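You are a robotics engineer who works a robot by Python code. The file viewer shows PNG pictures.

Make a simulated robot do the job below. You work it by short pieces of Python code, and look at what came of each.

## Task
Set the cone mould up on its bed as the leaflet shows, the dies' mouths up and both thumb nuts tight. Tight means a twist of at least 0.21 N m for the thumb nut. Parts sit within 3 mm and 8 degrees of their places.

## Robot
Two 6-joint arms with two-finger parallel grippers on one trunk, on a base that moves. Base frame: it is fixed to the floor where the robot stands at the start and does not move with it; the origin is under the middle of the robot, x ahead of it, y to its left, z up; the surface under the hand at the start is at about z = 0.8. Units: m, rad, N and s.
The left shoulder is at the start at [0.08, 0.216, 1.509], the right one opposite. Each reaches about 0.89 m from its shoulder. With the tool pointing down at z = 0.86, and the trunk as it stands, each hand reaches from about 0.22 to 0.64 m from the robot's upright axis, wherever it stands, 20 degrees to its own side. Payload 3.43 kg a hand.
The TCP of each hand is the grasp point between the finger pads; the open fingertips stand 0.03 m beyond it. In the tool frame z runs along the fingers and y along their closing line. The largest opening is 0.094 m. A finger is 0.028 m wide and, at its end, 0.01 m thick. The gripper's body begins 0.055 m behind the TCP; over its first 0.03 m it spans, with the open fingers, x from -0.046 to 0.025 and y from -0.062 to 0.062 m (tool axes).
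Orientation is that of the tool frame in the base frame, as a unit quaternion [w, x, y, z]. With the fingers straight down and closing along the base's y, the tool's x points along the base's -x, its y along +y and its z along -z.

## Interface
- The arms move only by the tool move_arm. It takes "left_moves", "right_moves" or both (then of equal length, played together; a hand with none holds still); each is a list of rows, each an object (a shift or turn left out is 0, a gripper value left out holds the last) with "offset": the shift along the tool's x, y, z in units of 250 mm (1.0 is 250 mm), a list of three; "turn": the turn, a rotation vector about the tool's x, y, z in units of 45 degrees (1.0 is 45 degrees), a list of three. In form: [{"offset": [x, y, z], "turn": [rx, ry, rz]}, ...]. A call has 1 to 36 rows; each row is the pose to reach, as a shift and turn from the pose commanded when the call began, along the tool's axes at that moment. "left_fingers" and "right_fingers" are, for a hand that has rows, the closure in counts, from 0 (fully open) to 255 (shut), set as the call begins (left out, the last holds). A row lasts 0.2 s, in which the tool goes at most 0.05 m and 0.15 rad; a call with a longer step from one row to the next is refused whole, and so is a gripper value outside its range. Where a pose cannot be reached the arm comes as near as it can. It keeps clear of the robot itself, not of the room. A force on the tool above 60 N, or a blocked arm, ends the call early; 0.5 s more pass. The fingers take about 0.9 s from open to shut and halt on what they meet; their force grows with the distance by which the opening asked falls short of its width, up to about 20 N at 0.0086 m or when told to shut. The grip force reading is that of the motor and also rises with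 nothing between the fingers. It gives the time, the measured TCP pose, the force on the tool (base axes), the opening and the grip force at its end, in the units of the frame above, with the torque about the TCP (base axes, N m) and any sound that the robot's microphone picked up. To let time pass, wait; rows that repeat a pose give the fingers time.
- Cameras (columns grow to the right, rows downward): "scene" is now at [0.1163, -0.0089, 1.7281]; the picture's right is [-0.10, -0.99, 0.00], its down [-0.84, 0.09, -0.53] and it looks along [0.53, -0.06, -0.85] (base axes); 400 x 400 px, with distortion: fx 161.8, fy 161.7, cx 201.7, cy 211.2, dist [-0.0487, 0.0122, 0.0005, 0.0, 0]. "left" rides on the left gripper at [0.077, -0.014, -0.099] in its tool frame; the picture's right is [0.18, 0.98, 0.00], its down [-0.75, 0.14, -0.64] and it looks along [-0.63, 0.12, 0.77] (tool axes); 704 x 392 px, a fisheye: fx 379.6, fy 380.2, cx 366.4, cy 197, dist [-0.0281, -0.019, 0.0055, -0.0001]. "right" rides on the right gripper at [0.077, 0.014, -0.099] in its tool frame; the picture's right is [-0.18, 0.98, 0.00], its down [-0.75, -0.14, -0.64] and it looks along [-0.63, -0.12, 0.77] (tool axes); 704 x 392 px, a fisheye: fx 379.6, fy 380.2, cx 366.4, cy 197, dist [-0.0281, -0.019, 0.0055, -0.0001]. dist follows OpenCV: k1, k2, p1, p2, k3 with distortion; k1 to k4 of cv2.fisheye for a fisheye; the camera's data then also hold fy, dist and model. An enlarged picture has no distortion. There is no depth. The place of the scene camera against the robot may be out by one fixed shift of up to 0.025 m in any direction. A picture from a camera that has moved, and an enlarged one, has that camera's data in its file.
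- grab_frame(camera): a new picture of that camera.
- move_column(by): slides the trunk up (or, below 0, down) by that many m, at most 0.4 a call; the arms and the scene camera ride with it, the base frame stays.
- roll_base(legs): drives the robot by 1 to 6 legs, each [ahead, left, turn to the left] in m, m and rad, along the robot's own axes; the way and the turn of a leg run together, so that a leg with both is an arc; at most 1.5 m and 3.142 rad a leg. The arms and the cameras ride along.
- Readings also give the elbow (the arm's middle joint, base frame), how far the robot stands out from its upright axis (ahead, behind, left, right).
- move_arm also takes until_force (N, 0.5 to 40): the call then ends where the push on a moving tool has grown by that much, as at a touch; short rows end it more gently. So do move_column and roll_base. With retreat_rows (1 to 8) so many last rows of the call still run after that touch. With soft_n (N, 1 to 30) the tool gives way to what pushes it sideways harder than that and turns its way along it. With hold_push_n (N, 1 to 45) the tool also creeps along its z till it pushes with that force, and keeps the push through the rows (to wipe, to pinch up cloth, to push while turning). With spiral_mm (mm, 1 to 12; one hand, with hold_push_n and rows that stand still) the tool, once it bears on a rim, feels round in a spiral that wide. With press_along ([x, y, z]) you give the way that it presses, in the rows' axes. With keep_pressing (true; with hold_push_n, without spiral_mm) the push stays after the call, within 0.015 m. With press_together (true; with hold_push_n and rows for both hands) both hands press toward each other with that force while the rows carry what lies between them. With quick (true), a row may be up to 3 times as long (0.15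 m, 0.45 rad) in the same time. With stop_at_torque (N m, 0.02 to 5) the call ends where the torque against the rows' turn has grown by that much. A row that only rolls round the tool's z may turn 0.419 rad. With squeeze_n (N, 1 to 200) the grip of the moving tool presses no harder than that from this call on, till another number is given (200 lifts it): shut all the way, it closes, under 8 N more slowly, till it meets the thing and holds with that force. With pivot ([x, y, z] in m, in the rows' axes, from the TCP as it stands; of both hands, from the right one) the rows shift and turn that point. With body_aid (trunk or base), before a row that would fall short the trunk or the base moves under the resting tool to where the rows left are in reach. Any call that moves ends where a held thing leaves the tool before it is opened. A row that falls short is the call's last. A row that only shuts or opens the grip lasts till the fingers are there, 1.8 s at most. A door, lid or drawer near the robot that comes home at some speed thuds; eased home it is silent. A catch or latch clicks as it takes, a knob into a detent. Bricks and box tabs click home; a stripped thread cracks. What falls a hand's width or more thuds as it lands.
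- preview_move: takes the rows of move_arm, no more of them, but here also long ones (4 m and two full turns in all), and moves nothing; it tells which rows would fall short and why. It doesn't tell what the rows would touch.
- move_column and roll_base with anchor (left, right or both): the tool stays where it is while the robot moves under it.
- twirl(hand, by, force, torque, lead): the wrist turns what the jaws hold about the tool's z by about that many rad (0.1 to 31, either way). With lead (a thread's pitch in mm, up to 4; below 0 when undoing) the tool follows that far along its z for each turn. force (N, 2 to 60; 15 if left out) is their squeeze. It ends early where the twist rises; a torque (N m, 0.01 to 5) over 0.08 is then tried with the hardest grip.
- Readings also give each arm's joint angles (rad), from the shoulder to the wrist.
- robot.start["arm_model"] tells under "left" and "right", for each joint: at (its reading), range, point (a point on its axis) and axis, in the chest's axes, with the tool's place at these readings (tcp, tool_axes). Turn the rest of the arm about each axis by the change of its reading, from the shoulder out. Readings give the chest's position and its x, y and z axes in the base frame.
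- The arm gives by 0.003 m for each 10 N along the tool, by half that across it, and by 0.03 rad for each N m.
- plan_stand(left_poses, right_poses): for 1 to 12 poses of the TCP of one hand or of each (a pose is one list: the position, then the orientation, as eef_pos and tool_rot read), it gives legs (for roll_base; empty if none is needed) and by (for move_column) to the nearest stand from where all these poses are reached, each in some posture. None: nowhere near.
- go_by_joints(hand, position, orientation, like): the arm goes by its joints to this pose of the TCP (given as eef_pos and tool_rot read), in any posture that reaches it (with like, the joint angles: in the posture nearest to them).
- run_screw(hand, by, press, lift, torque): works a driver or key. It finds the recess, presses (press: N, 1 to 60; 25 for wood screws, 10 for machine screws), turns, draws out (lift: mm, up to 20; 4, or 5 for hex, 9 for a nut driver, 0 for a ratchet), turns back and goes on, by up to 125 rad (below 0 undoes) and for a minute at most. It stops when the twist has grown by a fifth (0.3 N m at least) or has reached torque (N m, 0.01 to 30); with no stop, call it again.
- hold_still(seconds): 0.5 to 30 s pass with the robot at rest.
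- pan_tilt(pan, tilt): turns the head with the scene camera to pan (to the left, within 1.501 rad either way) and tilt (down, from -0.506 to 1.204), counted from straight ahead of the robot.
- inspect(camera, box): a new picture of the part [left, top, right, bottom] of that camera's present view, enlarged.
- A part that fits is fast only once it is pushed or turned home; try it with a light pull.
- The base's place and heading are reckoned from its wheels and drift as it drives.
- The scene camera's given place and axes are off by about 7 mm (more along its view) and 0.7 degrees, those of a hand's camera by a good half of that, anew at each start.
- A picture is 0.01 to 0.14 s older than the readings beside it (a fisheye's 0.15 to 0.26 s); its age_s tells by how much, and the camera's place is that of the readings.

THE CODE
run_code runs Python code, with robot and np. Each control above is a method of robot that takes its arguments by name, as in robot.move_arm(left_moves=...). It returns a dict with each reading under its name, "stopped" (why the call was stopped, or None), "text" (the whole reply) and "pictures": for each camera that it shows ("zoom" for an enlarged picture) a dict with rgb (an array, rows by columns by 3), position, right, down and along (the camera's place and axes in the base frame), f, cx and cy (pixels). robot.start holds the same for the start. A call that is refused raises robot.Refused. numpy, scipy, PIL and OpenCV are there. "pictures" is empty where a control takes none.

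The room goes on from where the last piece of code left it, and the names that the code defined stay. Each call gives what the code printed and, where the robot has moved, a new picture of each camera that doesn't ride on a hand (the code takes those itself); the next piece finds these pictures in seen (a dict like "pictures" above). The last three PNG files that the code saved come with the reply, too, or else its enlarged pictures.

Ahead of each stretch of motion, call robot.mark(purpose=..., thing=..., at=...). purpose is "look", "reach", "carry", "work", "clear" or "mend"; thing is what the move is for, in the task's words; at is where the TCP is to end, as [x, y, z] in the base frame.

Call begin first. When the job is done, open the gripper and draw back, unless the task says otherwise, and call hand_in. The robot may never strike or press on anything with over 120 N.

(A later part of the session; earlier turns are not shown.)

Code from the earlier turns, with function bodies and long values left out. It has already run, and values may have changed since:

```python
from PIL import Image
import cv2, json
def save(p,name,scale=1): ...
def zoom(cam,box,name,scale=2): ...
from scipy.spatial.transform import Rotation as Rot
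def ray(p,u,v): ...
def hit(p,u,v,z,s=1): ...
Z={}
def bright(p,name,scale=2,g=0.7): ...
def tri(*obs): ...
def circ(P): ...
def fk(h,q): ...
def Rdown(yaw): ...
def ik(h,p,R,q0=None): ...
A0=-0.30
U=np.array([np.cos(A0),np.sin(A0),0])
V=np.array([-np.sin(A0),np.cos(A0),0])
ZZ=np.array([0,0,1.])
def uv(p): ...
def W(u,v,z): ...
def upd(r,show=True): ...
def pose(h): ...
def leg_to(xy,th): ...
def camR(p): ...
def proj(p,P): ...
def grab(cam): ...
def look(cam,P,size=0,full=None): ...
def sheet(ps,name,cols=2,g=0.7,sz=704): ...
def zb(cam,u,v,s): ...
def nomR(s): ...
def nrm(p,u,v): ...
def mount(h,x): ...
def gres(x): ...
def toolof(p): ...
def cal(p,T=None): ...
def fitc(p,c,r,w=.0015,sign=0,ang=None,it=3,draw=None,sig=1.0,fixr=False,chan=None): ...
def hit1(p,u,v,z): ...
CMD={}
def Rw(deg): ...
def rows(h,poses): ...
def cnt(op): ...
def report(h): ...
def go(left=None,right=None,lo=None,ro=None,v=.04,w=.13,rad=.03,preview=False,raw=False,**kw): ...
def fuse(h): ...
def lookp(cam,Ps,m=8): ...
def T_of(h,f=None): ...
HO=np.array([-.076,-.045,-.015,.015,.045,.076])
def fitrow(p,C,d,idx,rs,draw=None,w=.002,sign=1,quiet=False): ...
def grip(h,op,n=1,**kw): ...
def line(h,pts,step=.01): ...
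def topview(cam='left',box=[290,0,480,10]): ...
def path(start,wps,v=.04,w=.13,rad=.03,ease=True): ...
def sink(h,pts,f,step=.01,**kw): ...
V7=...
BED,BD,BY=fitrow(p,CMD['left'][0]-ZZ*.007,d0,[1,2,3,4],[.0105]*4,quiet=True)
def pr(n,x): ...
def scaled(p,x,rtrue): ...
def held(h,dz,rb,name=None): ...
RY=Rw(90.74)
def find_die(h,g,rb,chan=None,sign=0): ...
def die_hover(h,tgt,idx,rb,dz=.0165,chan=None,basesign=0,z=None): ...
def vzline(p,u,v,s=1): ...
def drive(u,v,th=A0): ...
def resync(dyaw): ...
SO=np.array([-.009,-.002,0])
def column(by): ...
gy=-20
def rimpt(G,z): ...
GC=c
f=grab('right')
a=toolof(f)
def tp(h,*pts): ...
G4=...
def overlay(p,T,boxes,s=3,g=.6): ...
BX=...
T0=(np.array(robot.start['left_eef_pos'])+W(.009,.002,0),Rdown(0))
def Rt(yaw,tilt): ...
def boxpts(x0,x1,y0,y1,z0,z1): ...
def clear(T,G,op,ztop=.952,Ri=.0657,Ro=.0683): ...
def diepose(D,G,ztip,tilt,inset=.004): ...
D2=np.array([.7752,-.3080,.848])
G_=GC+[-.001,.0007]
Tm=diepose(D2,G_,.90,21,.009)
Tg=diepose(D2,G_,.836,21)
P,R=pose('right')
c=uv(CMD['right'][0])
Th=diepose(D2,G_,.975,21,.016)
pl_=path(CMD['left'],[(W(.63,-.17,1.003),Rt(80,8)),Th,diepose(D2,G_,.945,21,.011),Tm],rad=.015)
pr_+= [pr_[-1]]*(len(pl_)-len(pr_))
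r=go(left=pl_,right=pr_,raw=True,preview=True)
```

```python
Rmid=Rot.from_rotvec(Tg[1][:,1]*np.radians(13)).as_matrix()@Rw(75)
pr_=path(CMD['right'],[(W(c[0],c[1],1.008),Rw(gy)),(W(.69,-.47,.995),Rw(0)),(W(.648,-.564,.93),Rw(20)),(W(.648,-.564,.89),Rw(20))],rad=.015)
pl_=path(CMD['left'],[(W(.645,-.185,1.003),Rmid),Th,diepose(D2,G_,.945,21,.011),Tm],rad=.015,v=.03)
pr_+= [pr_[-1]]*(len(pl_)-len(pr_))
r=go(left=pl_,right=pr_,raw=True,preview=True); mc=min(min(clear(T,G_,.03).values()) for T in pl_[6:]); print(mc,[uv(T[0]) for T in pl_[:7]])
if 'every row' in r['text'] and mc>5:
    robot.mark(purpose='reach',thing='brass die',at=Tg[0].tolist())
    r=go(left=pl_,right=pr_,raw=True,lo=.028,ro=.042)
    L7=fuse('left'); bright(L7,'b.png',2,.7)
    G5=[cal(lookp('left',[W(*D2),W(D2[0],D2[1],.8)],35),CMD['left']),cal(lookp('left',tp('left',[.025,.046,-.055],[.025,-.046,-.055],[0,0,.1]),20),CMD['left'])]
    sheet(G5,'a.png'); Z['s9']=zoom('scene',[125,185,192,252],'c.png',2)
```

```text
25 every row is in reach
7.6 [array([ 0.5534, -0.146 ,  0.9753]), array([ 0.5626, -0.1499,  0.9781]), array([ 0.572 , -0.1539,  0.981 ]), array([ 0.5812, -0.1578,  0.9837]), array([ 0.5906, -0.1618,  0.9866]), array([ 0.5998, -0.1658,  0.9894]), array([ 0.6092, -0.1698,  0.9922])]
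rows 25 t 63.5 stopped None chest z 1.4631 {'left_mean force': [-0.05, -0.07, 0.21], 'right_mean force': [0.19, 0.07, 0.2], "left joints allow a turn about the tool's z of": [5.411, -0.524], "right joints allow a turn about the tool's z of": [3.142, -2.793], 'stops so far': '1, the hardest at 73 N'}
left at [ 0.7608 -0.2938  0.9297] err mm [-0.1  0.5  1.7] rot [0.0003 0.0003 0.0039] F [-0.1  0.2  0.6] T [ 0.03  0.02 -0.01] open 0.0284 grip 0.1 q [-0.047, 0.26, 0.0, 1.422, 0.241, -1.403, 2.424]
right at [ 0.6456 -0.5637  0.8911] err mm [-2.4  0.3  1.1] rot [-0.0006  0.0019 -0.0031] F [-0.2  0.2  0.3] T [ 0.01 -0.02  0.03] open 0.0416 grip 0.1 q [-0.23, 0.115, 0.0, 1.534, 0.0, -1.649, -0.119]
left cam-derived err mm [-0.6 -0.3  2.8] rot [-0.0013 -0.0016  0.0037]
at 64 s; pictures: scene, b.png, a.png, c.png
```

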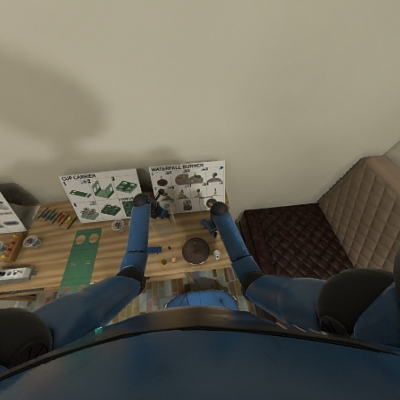

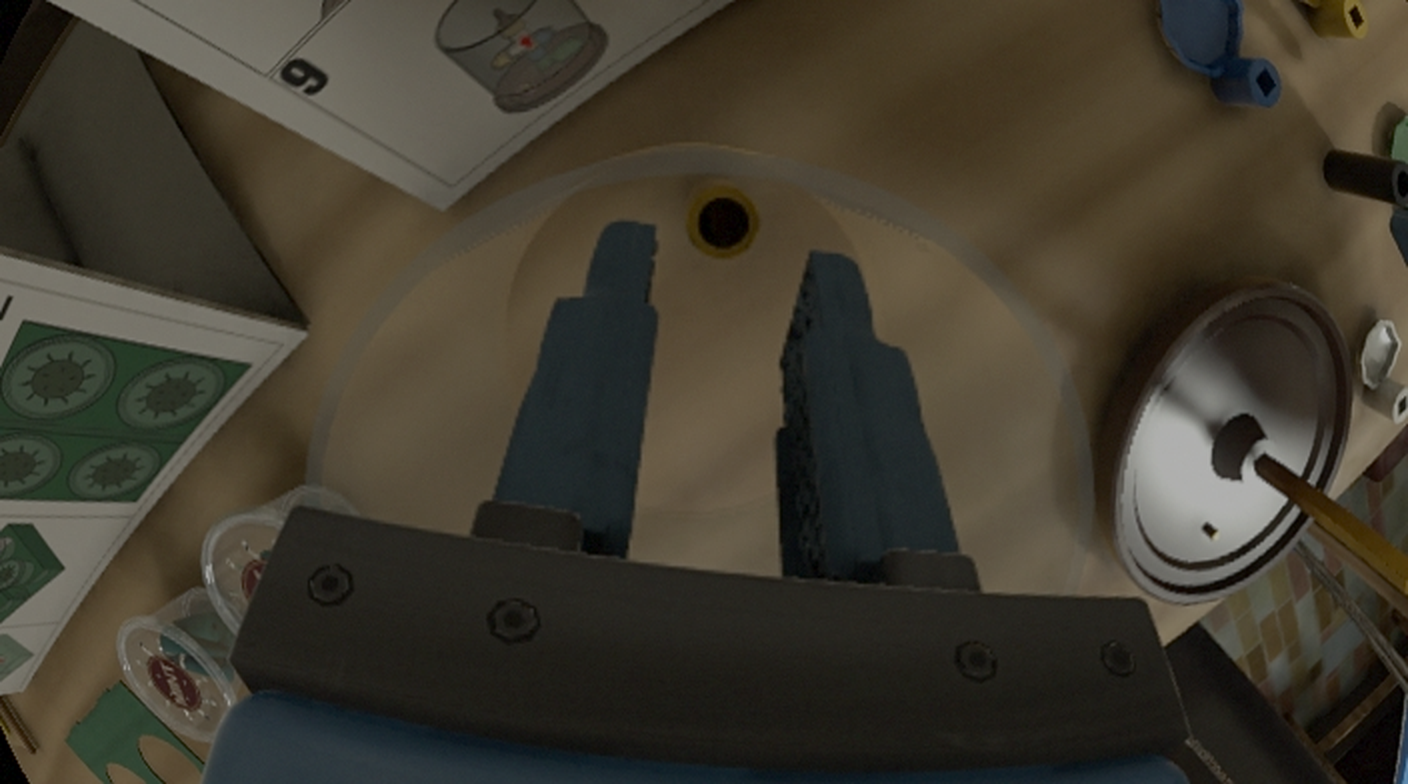

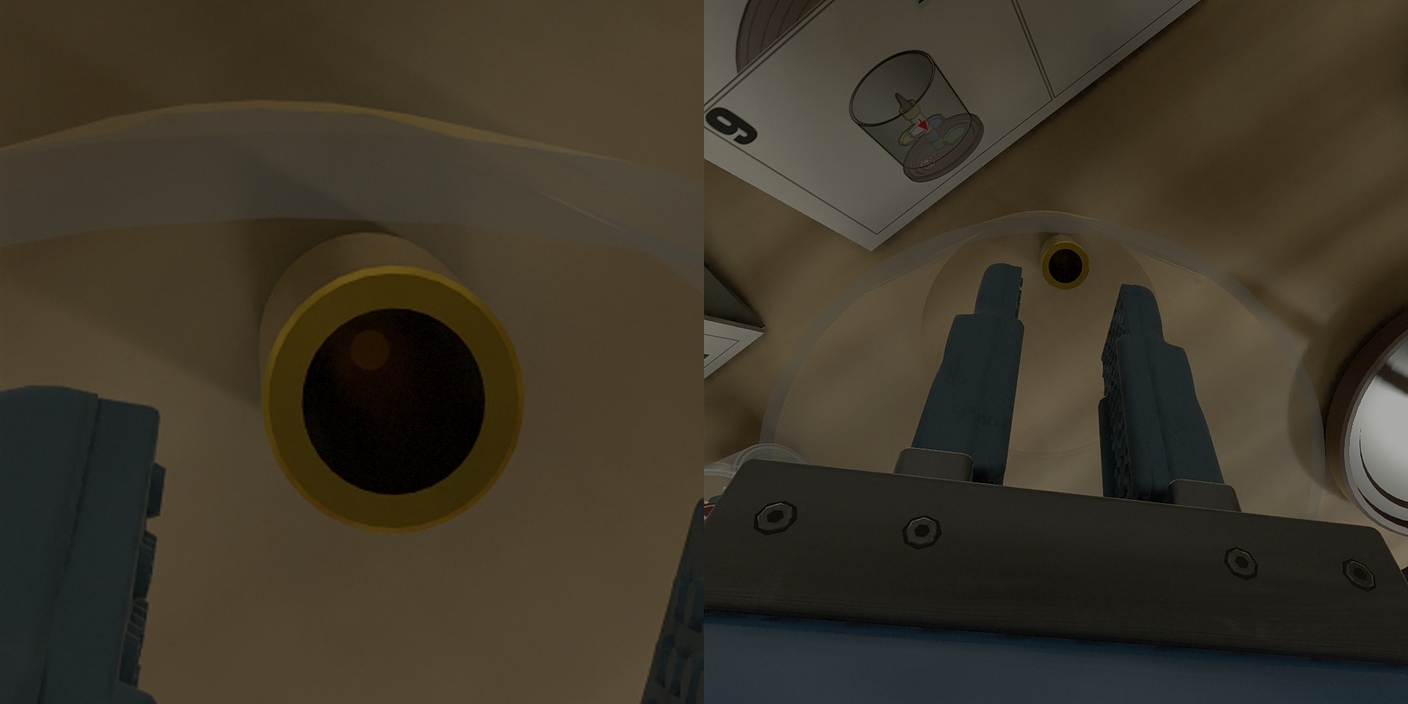

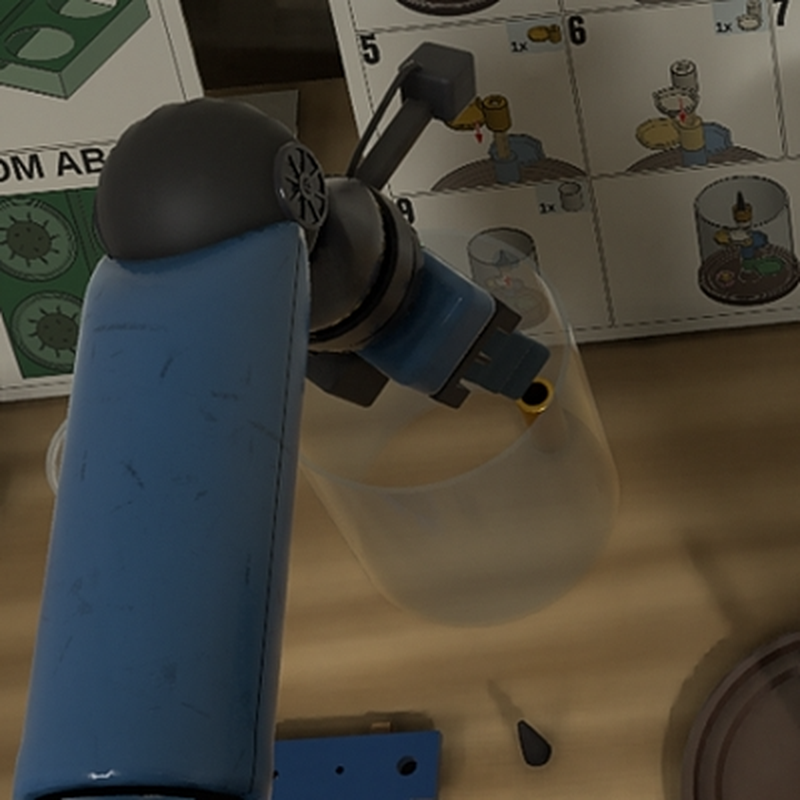

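```python
a=pr('die',fitc(G5[0],hit1(G5[0],394,401,.848),.00695,w=.001,sign=1)); print('scaled',uv(scaled(G5[0],a,.00695)))
inner=[(774,430),(790,375),(825,320),(870,283),(1045,232),(1170,268),(1225,304),(1280,370),(1308,440),(1312,490)]
outer=[(760,430),(780,362),(820,305),(880,260),(940,230),(1170,245),(1240,295),(1295,365),(1322,440),(1326,490)]
for z in(.948,.950,.952): print(z,'in',circ([uv(hit1(G5[1],u-704,v,z)) for u,v in inner]),'out',circ([uv(hit1(G5[1],u-704,v,z)) for u,v in outer]))
print('rim inner near die',[np.linalg.norm(uv(hit1(G5[0],u,v,.95))[:2]-G_) for u,v in[(0,245),(150,224),(280,218),(450,228),(600,245)]])
def in_tool(p,u,v,s,T,y):
    o,d=ray(p,(u+.5)/s-.5,(v+.5)/s-.5); o=T[1].T@(o+W(*SO)-T[0]); d=T[1].T@d; return o+d*(y-o[1])/d[1]
for y in(0,.01,.02): print(y,[in_tool(Z['s9'],u,v,2,CMD['left'],y) for u,v in[(370,407),(389,380),(308,377)]])
print('housing',[in_tool(Z['s9'],u,v,2,CMD['left'],.046) for u,v in[(457,408),(521,316),(432,395)]])
im,ab,o,bb=find_die('right',W(.648,-.564,.848),.00573,sign=1); sheet([im],'a.png',cols=1)
```

```text
die [ 0.774  -0.3089  0.848 ] (0.00693, 1e-05)
scaled [ 0.7739 -0.3089  0.8474]
0.948 in (array([ 0.7391, -0.2729]), np.float64(0.06646), np.float64(0.00081)) out (array([ 0.7392, -0.2735]), np.float64(0.06946), np.float64(0.00079))
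0.95 in (array([ 0.7403, -0.2737]), np.float64(0.06516), np.float64(0.0008)) out (array([ 0.7403, -0.2743]), np.float64(0.06811), np.float64(0.00077))
0.952 in (array([ 0.7415, -0.2745]), np.float64(0.06386), np.float64(0.00078)) out (array([ 0.7415, -0.275 ]), np.float64(0.06675), np.float64(0.00076))
rim inner near die [np.float64(0.06557077920601498), np.float64(0.06566820696540905), np.float64(0.0656995679030253), np.float64(0.06563412911375016), np.float64(0.06579039710965186)]
0 [array([-0.0491,  0.    , -0.0402]), array([-0.0347,  0.    , -0.0406]), array([-0.0476,  0.    , -0.0946])]
0.01 [array([-0.0469,  0.01  , -0.0573]), array([-0.0328,  0.01  , -0.0576]), array([-0.0454,  0.01  , -0.1104])]
0.02 [array([-0.0446,  0.02  , -0.0743]), array([-0.0308,  0.02  , -0.0747]), array([-0.0432,  0.02  , -0.1262])]
housing [array([-0.0247,  0.046 , -0.0602]), array([ 0.0226,  0.046 , -0.0618]), array([-0.0241,  0.046 , -0.0841])]
bore [ 0.6499 -0.5652  0.848 ] (0.00575, 1e-05)
outer [ 0.6495 -0.5652  0.848 ] (0.00997, 2e-05)
base [ 0.6491 -0.5654  0.8025] (0.00992, 0.00017)
scaled [ 0.6498 -0.5652  0.8481] bore-scaled [ 0.6496 -0.5652  0.8485]
at 64 s; pictures: a.png
```

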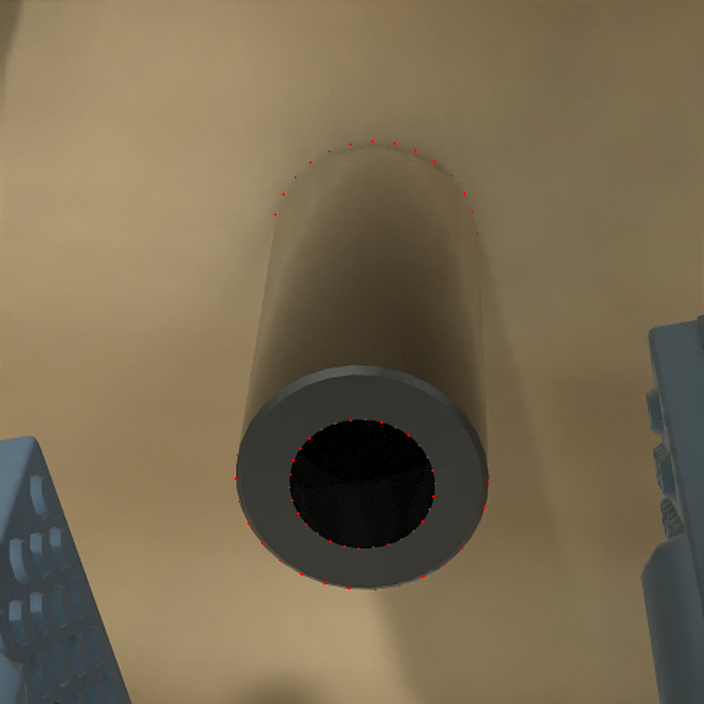

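```python
D2=np.array([.774,-.3089,.847]); G_=np.array([.740,-.2742])
Tg=diepose(D2,G_,.8345,21); Ta=diepose(D2,G_,.86,21,.0065); print(clear(Tg,G_,.0284,.950),clear(Ta,G_,.0284,.950))
pl_=line('left',[Ta,Tg],.008); n=len(pl_)
pr_=[(CMD['right'][0]+(W(.6497,-.5652,.8643)-CMD['right'][0])*min(1,(i+1)/(n-2)),Rw(20)) for i in range(n)]
r=go(left=pl_,right=pr_,raw=True,until_force=3)
L8=fuse('left'); bright(L8,'b.png',1,.7)
G6=[cal(lookp('left',[W(*D2),W(D2[0],D2[1],.8)],65),CMD['left']),cal(lookp('right',[W(.6497,-.5652,.84)],70),CMD['right'])]
sheet(G6,'a.png'); Z['s9']=zoom('scene',[125,185,192,252],'c.png',2)
```

```text
{'tip': 3.3, 'finger': 6.0, 'housing': 6.0, 'motor': 12.0, 'fullbox': 4.6, 'camera': 13.6} {'tip': 5.6, 'finger': 8.1, 'housing': 7.5, 'motor': 18.3, 'fullbox': 3.1, 'camera': 39.1}
rows 10 t 66.7 stopped None chest z 1.4631 {"left joints allow a turn about the tool's z of": [5.236, -0.524], "right joints allow a turn about the tool's z of": [3.142, -2.793], 'stops so far': '1, the hardest at 73 N'}
left at [ 0.7629 -0.2982  0.8639] err mm [-0.8  0.2  1.4] rot [-0.0019  0.0015 -0.0007] F [ 0.1  0.3 -0.2] T [-0.03  0.02 -0.01] open 0.0284 grip 0.0 q [-0.051, 0.297, 0.0, 1.164, 0.265, -1.199, 2.335]
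right at [ 0.6484 -0.5647  0.8641] err mm [-1.3  0.5 -0.2] rot [-0.0006  0.0019 -0.0031] F [-0.9 -0.3  0.2] T [-0.01 -0.03 -0.01] open 0.0416 grip 0.1 q [-0.227, 0.126, 0.0, 1.442, 0.0, -1.567, -0.122]
left cam-derived err mm [-0.3  0.1  0.9] rot [-0.0014  0.0018 -0.0001]
at 67 s; pictures: scene, b.png, a.png, c.png
```

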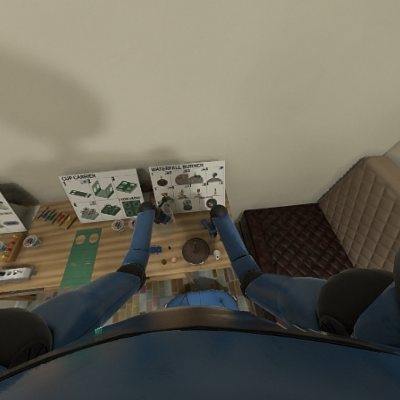

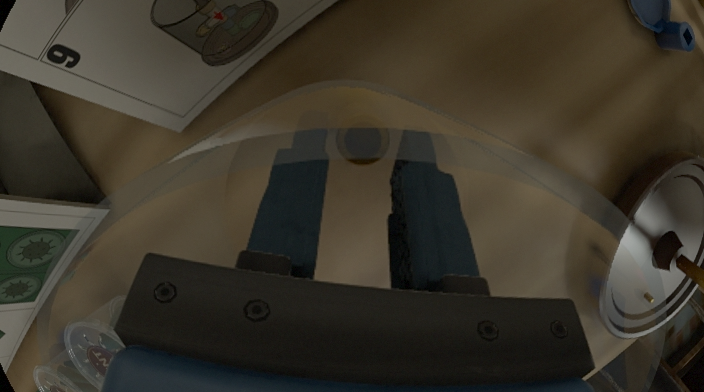

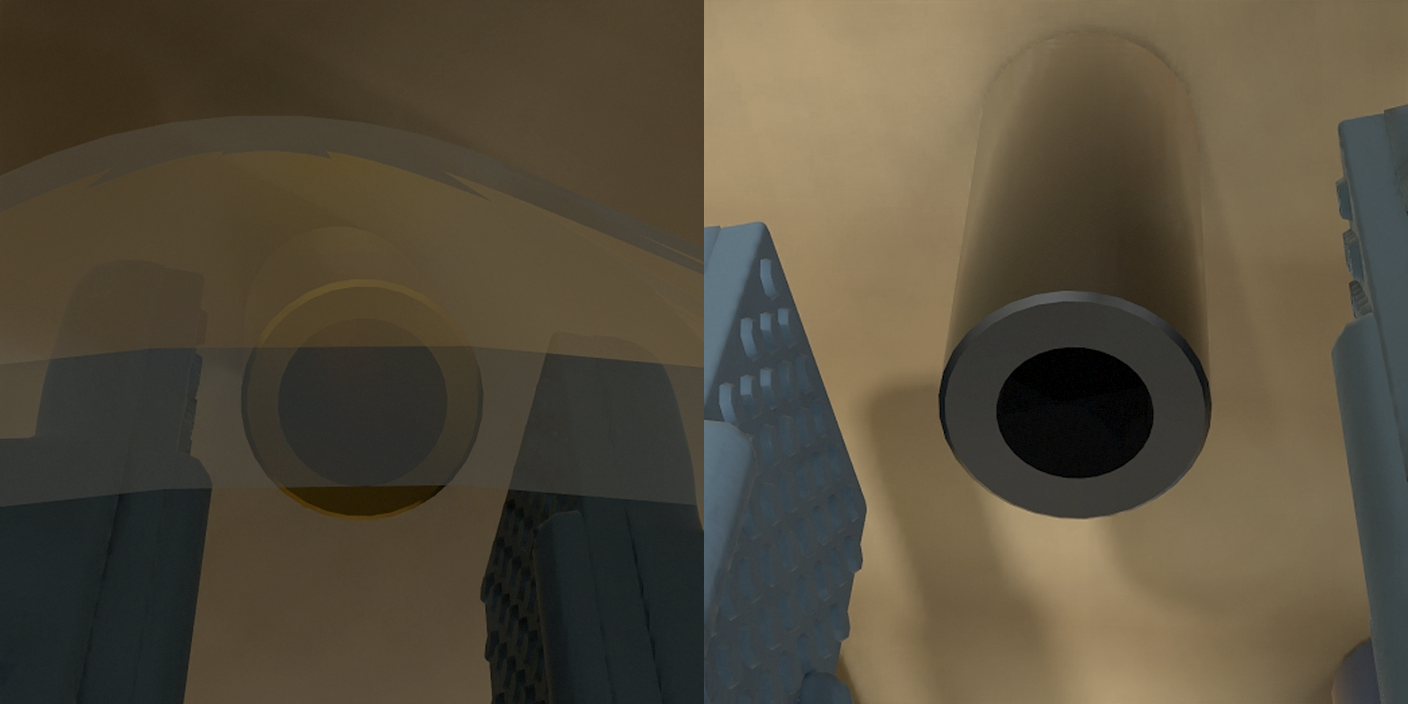

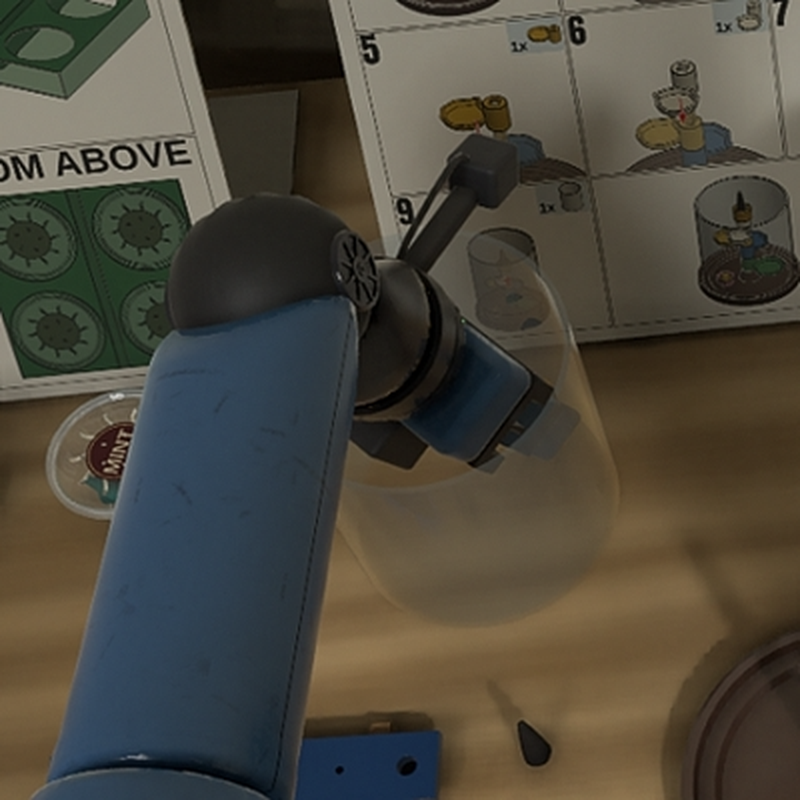

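```python
a=pr('die',fitc(G6[0],hit1(G6[0],363,403,.847),.00695,w=.0005,sign=1,ang=np.r_[np.arange(10,80,3),np.arange(190,260,3),np.arange(290,340,3)])); print('scaled',uv(scaled(G6[0],a,.00695)))
still=[{'offset':[0,0,0]}]
r=upd(robot.move_arm(left_moves=still,right_moves=still,left_fingers=255,right_fingers=255)); print(r['t'],r['stopped']); report('left'); report('right')
G7=cal(lookp('left',[W(*D2),W(D2[0],D2[1],.8)],65),CMD['left'])
q,im,ab=held('right',.0163,.00574)
sheet([G7,im],'a.png')
```

```text
die [ 0.7752 -0.3091  0.847 ] (0.00693, 1e-05)
scaled [ 0.7752 -0.3091  0.8466]
67.5 None
left at [ 0.763  -0.298   0.8635] err mm [-0.7  0.3  1. ] rot [-0.0019  0.0015 -0.0007] F [ 0.  -0.1 -0.4] T [-0.01 -0.01  0.  ] open 0.0189 grip 19.5 q [-0.051, 0.298, 0.0, 1.161, 0.265, -1.197, 2.335]
right at [ 0.6485 -0.5642  0.8663] err mm [-1.2  1.   2. ] rot [-0.0006  0.0019 -0.0031] F [-0.1 -0.3  1.9] T [ 0.   -0.01  0.01] open 0.0195 grip 20.1 q [-0.227, 0.127, 0.0, 1.438, 0.0, -1.566, -0.122]
bore [ -0.6499  -0.2231 -16.3   ] (0.00574, 1e-05) scaled [ -0.6499  -0.2231 -16.3   ]
at 67 s; pictures: scene, a.png
```

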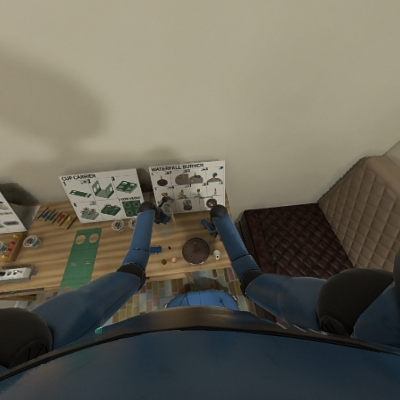

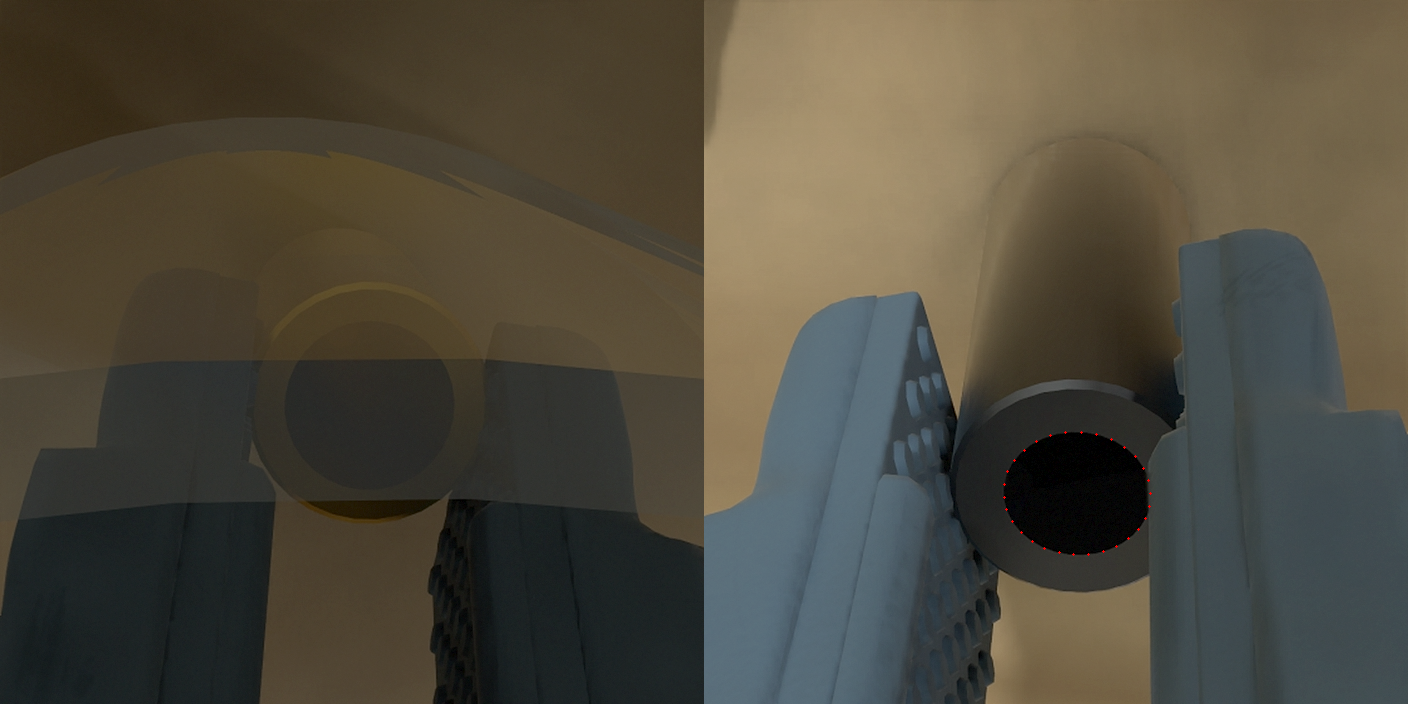

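```python
G7a=pr('die',fitc(G7,hit1(G7,370,405,.8466),.00695,w=.0005,sign=1,ang=np.r_[np.arange(10,80,3),np.arange(190,260,3),np.arange(290,340,3)]))
DIE_T=CMD['left'][1].T@(G7a[0]-CMD['left'][0]); print('die top in tool',DIE_T)
robot.mark(purpose='carry',thing='brass die and black die',at=W(.536,.512,.877).tolist())
SETTLE=0
pl_=path(CMD['left'],[diepose(D2,G_,.85,21,.0055),diepose(D2,G_,.90,21,.008),diepose(D2,G_,.96,21,.02)],v=.02,rad=.008)
pr_=path(CMD['right'],[(W(.6497,-.5652,.91),Rw(20)),(W(.58,-.58,.955),Rw(50))],v=.022,w=.12,rad=.015); pr_+=[pr_[-1]]*(len(pl_)-len(pr_)); pl_+=[pl_[-1]]*(len(pr_)-len(pl_))
print(min(min(clear(T,G_,.02,.95).values()) for T in pl_))
r=go(left=pl_,right=pr_,raw=True)
wl=[diepose(D2,G_,1.006,21,.03),(W(.69,-.175,1.032),Rt(125,21)),(W(.54,-.18,.972),Rt(90.5,21))]
wr=[(W(.503,-.59,.972),Rw(90.5))]
go(left=wl,right=wr,preview=True,rad=.015)
G8=cal(lookp('left',tp('left',DIE_T),65),CMD['left']); im=G8['rgb'].copy()
a=fitc(G8,tp('left',DIE_T)[0],.00695,w=.001,sign=1,draw=im); print(CMD['left'][1].T@(a[0]-CMD['left'][0]),a[1:]); sheet([im],'a.png',cols=1)
```

```text
die [ 0.7744 -0.3095  0.8466] (0.00698, 1e-05)
die top in tool [0.0087 0.0001 0.0204]
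3.7
rows 9 t 69.6 stopped None chest z 1.4631 {"left joints allow a turn about the tool's z of": [5.411, -0.524], "right joints allow a turn about the tool's z of": [3.665, -2.269], 'stops so far': '1, the hardest at 73 N'}
left at [ 0.7524 -0.2876  0.9898] err mm [-0.1 -0.7  1.8] rot [-0.0013  0.0037  0.0001] F [ 0.   0.  -1.2] T [ 0.06  0.02 -0.01] open 0.0189 grip 20.4 q [-0.026, 0.257, 0.0, 1.618, 0.253, -1.606, 2.417]
right at [ 0.58   -0.5794  0.9547] err mm [ 0.   0.6 -0.3] rot [ 0.0005 -0.0044  0.0012] F [ 0.6 -0.6 -2. ] T [-0.02 -0.01  0.  ] open 0.0194 grip 19.9 q [-0.229, -0.063, 0.0, 1.943, -0.002, -1.876, -0.648]
11 every row is in reach
[0.0087 0.0001 0.0204] (0.00699, 1e-05)
at 70 s; pictures: scene, a.png
```

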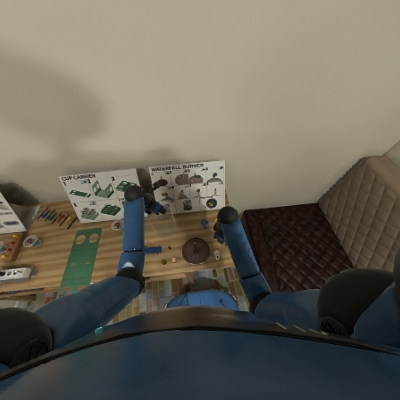

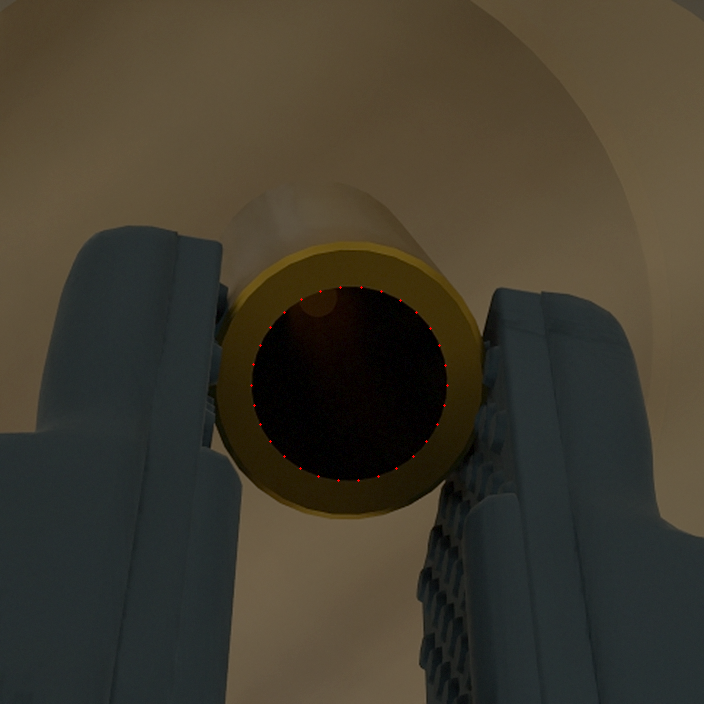

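```python
dense=path(CMD['left'],wl,v=.005,w=.02,rad=.015); mins=[]
for P,R in dense:
    b_=uv(P+R@DIE_T)-[0,0,.046]; rr=np.hypot(b_[0]-G_[0],b_[1]-G_[1]); mins.append(np.hypot(max(abs(rr-.067)-.012,0),max(b_[2]-.95,0)))
print('min clearance',min(mins)); assert min(mins)>.012
r=go(left=wl,right=wr,rad=.015)
assert not r['stopped']
r=drive(.175,.39)
Z['s10']=zoom('scene',[90,170,250,300],'a.png',3)
R7=fuse('right'); L7=fuse('left'); bright(L7,'b.png',1,.8); bright(R7,'c.png',1,.8)
```

```text
min clearance 0.02042692088912834
rows 11 t 72.3 stopped None chest z 1.4631 {"left joints allow a turn about the tool's z of": [4.189, -1.571], "right joints allow a turn about the tool's z of": [4.189, -1.571], 'stops so far': '1, the hardest at 73 N'}
left at [ 0.5391 -0.1791  0.9727] err mm [-0.9  0.9  0.7] rot [0.0024 0.0031 0.002 ] F [ 0.2  1.4 -0.9] T [ 0.01  0.01 -0.01] open 0.0189 grip 20.2 q [0.396, -0.133, 0.0, 2.025, 0.374, -2.009, 1.328]
right at [ 0.5    -0.5898  0.972 ] err mm [-3.   0.2  0. ] rot [ 0.002  -0.004  -0.0053] F [ 0.4 -0.3 -1.2] T [-0.01 -0.01 -0.03] open 0.0194 grip 20.5 q [-0.257, -0.271, 0.0, 2.189, 0.002, -1.913, -1.319]
drive t 77.7 None [0.1742 0.3885 0.    ] -0.3 {'stops so far': '1, the hardest at 73 N'}
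left at [0.5316 0.6498 0.9727] err mm [-3.1 -0.3  0.7] rot [0.0013 0.0023 0.0026] F [ 0.1 -0.6 -0.4] T [ 0.02  0.01 -0.03] open 0.0189 grip 20.2 q [0.394, -0.131, 0.0, 2.023, 0.374, -2.007, 1.332]
right at [0.4959 0.2384 0.9719] err mm [-3.4 -1.6 -0.1] rot [ 0.0021 -0.004   0.0007] F [-0.7  0.4 -1.3] T [0. 0. 0.] open 0.0194 grip 19.9 q [-0.255, -0.269, 0.0, 2.189, 0.002, -1.915, -1.328]
right cam-derived err mm [-4.7 -0.7  0.6] rot [ 0.0039 -0.003   0.0019]
left cam-derived err mm [-3.4 -1.1  0.8] rot [0.0005 0.0021 0.0048]
at 78 s; pictures: scene, a.png, b.png, c.png
```

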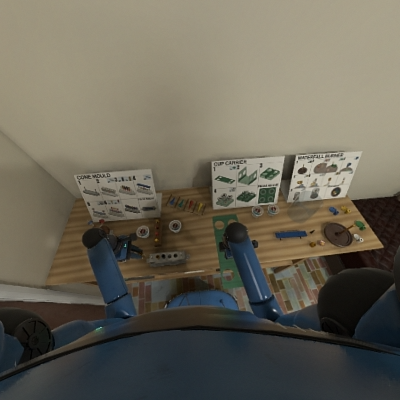

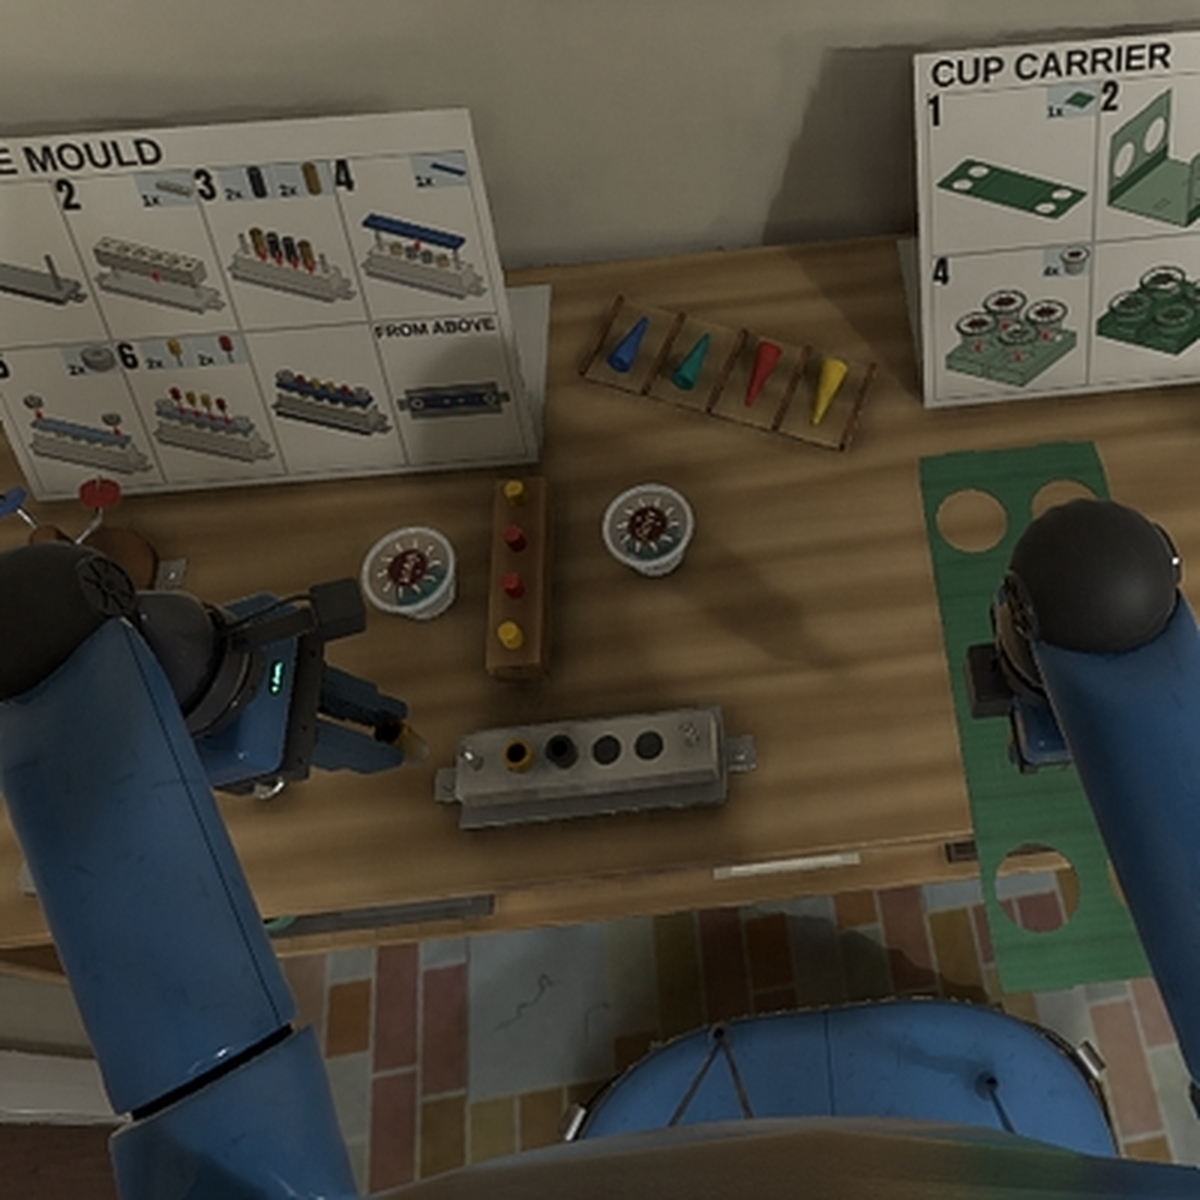

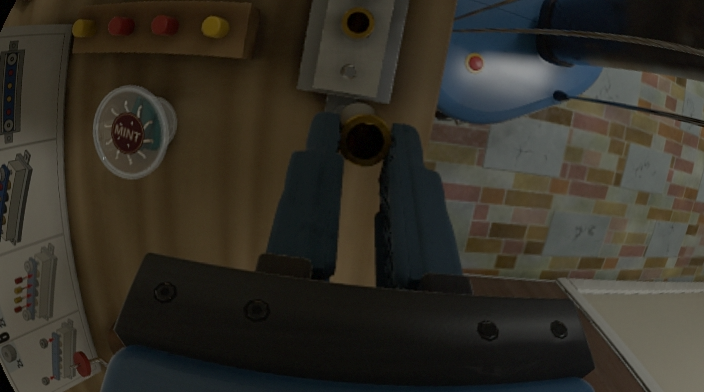

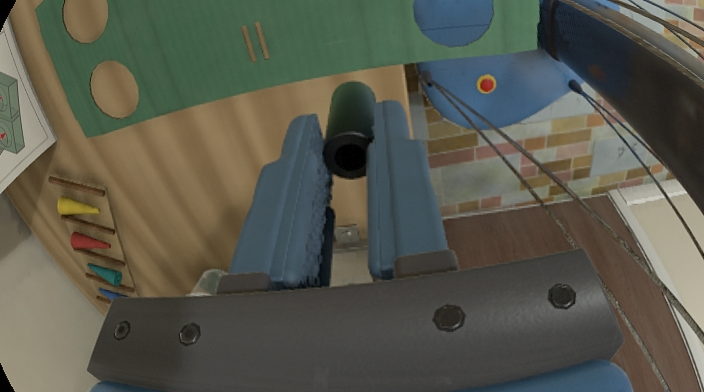

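```python
resync(.0025)
print('scene',[uv(hit(Z['s10'],u,v,z,3))+SO for u,v,z in[(649,746,.845),(605,750,.845),(516,753,.861)]])
p=cal(topview('left',[250,0,470,60]),CMD['left']); im=p['rgb'].copy(); f=cal(L7,CMD['left'])
a4=pr('brass in',fitc(p,hit1(f,358,22,.861),.00695,w=.002,sign=1,draw=im))
BED=a4[0]-.045*BD; BED[2]=.845
a2=pr('hole2',fitc(p,BED+HO[2]*BD,.01045,w=.002,sign=1,draw=im))
def at_tool(Ptarget,pt,R): return (Ptarget-R@pt,R)
RT=Rt(90.75,21); h1=BED+HO[1]*BD
SETTLE=2
robot.mark(purpose='carry',thing='brass die',at=at_tool(h1+ZZ*.017,DIE_T,RT)[0].tolist())
r=go(left=[at_tool(h1+ZZ*.098+BD*.03,DIE_T,RT),at_tool(h1+ZZ*.085,DIE_T,RT),at_tool(h1+ZZ*.053,DIE_T,RT)],v=.035,rad=.015)
q=cal(lookp('left',tp('left',DIE_T),65),CMD['left']); im1=q['rgb'].copy()
a=fitc(q,tp('left',DIE_T)[0],.00695,w=.001,sign=1,draw=im1); pr('die top',a); print(CMD['left'][1].T@(a[0]-CMD['left'][0]))
q2=cal(lookp('left',[BED+HO[0]*BD+ZZ*.04,BED+HO[4]*BD],25),CMD['left'])
sheet([im,im1,q2],'a.png')
```

```text
scene [array([0.5395, 0.4914, 0.845 ]), array([0.5399, 0.5226, 0.845 ]), array([0.5392, 0.5816, 0.861 ])]
brass in [0.5401 0.5786 0.861 ] (0.00693, 2e-05)
hole2 [0.5404 0.519  0.845 ] (0.01047, 5e-05)
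rows 9 t 79.6 stopped None chest z 1.4626 {'left_mean force': [0.04, -0.21, -0.9], 'right_mean force': [-0.08, -0.34, -1.0], "left joints allow a turn about the tool's z of": [4.712, -1.222], 'stops so far': '1, the hardest at 73 N'}
left at [0.5417 0.5051 0.9137] err mm [ 0.4  1.1 -0.2] rot [-0.0017  0.0021  0.0035] F [ 0.2 -0.3 -0.8] T [ 0.03 -0.01  0.  ] open 0.0189 grip 20.5 q [-0.101, -0.183, 0.0, 1.887, 0.365, -1.653, 1.726]
die top [0.5414 0.4886 0.898 ] (0.00699, 1e-05)
[0.0087 0.0001 0.0204]
at 80 s; pictures: scene, a.png
```

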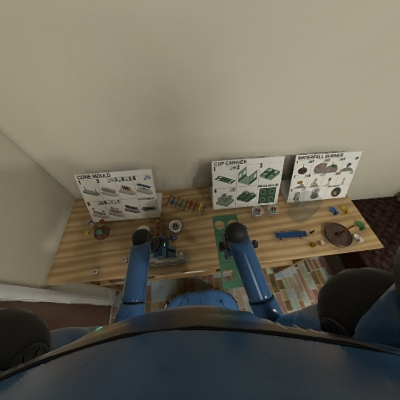

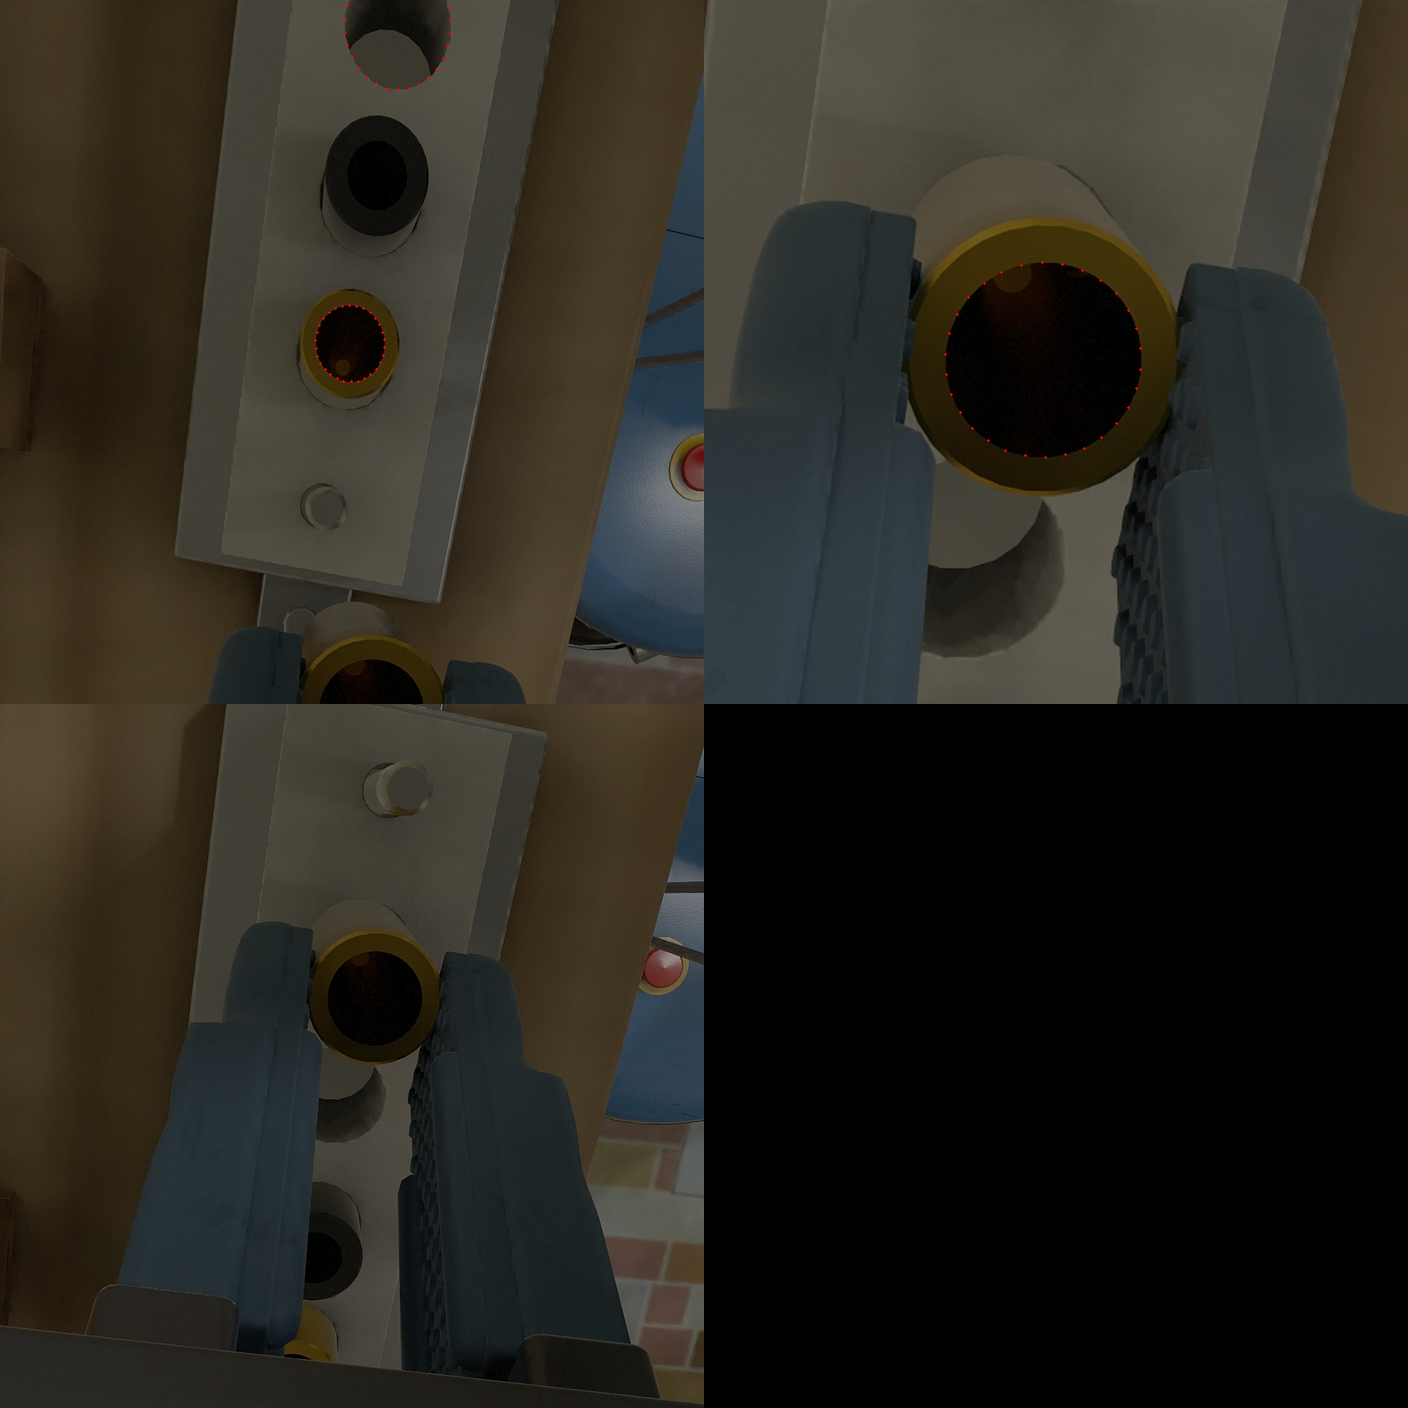

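```python
im1=q['rgb'].copy(); im2=q2['rgb'].copy()
c1=hit1(q2,511,735-704,.845); e1=hit1(q2,286,707-704,.845); e2=hit1(q2,258,918-704,.845); e3=hit1(q2,469,950-704,.845)
print('corner',uv(c1),'edges',uv(e1),uv(e2),uv(e3))
print('edges zoom',[uv(hit1(q,u-704,v,.845)) for u,v in[(827,2),(800,200),(1286,2),(1232,265)]])
h2=pr('hole2',fitc(q,BED+HO[2]*BD,.01045,w=.0015,sign=1,ang=np.arange(75,200,3),draw=im1,fixr=True))
bb=pr('die base',fitc(q,a[0]-ZZ*.0455,.01,w=.0006,sign=0,ang=np.arange(250,330,2),draw=im1,fixr=True))
s0=pr('stud',fitc(q2,hit1(q2,408,786-704,.885),.003,w=.0005,draw=im2))
sheet([im1,im2],'a.png')
```

```text
corner [0.52   0.4448 0.845 ] edges [0.562  0.4479 0.845 ] [0.5618 0.4862 0.845 ] [0.5194 0.4852 0.845 ]
edges zoom [array([0.562 , 0.4687, 0.845 ]), array([0.5619, 0.4869, 0.845 ]), array([0.5199, 0.4611, 0.845 ]), array([0.5198, 0.4858, 0.845 ])]
hole2 [0.5408 0.5197 0.845 ] (0.01045, 5e-05)
die base [0.5418 0.4885 0.8525] (0.01, 2e-05)
stud [0.541  0.4588 0.885 ] (0.00304, 5e-05)
at 80 s; pictures: a.png
```

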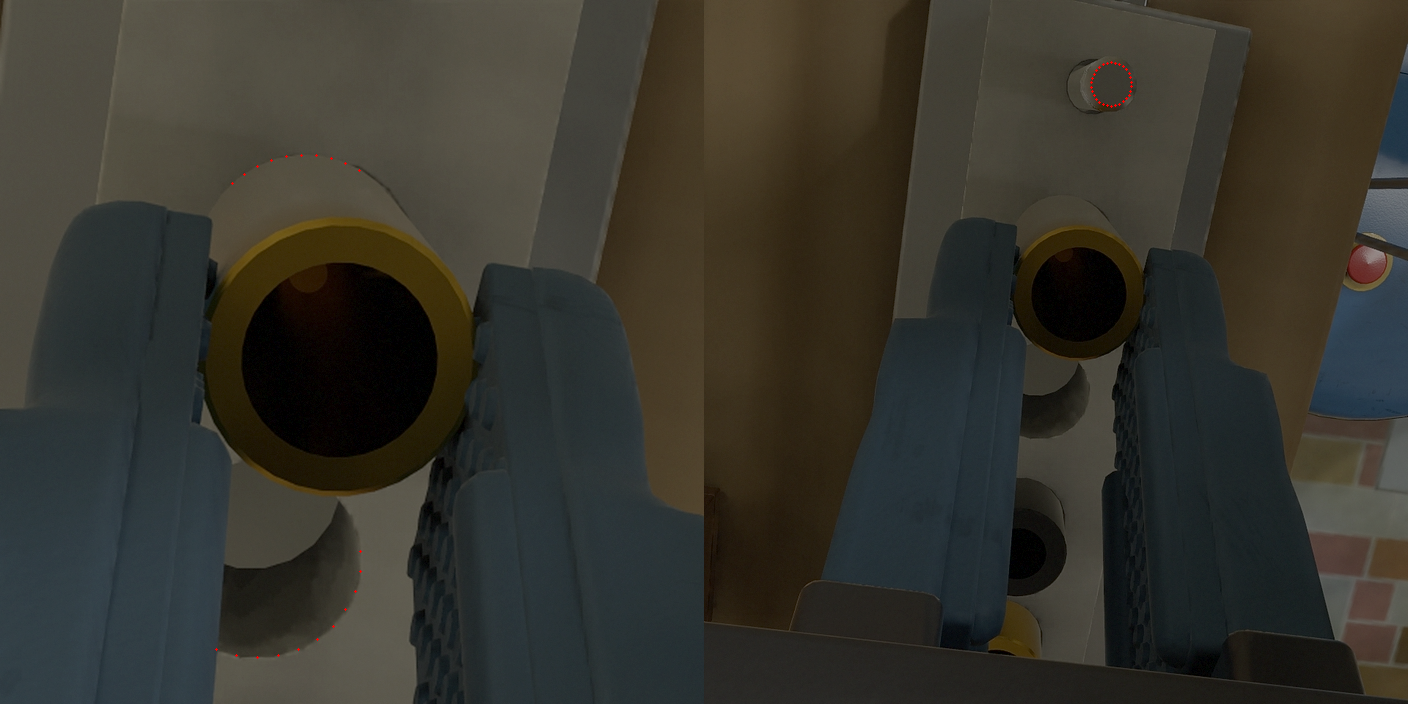

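```python
BD=Rot.from_euler('z',A0+np.radians(90.35)).apply([1,0,0]); BED=W(.5407,.5347,.845)
c=uv(CMD['left'][0])
r=sink('left',[(W(c[0]-.0009,c[1]+.0012,c[2]-.004),RT),(W(c[0]-.0008,c[1]+.0012,c[2]-.0348),RT)],4)
V10=[lookp('left',tp('left',DIE_T),65),zoom('scene',[140,225,207,292],'x.jpg')]; sheet(V10,'a.png')
```

```text
rows 5 t 81.4 stopped None chest z 1.4626 {"left joints allow a turn about the tool's z of": [4.538, -1.222], 'stops so far': '1, the hardest at 73 N'}
left at [0.5416 0.505  0.8775] err mm [ 1.  -0.2 -1.6] rot [-0.0017  0.0021  0.0035] F [-0.3 -0.6 -0.5] T [ 0.05 -0.02 -0.03] open 0.0189 grip 19.6 q [-0.098, -0.182, 0.0, 1.773, 0.363, -1.553, 1.684]
at 81 s; pictures: scene, a.png
```

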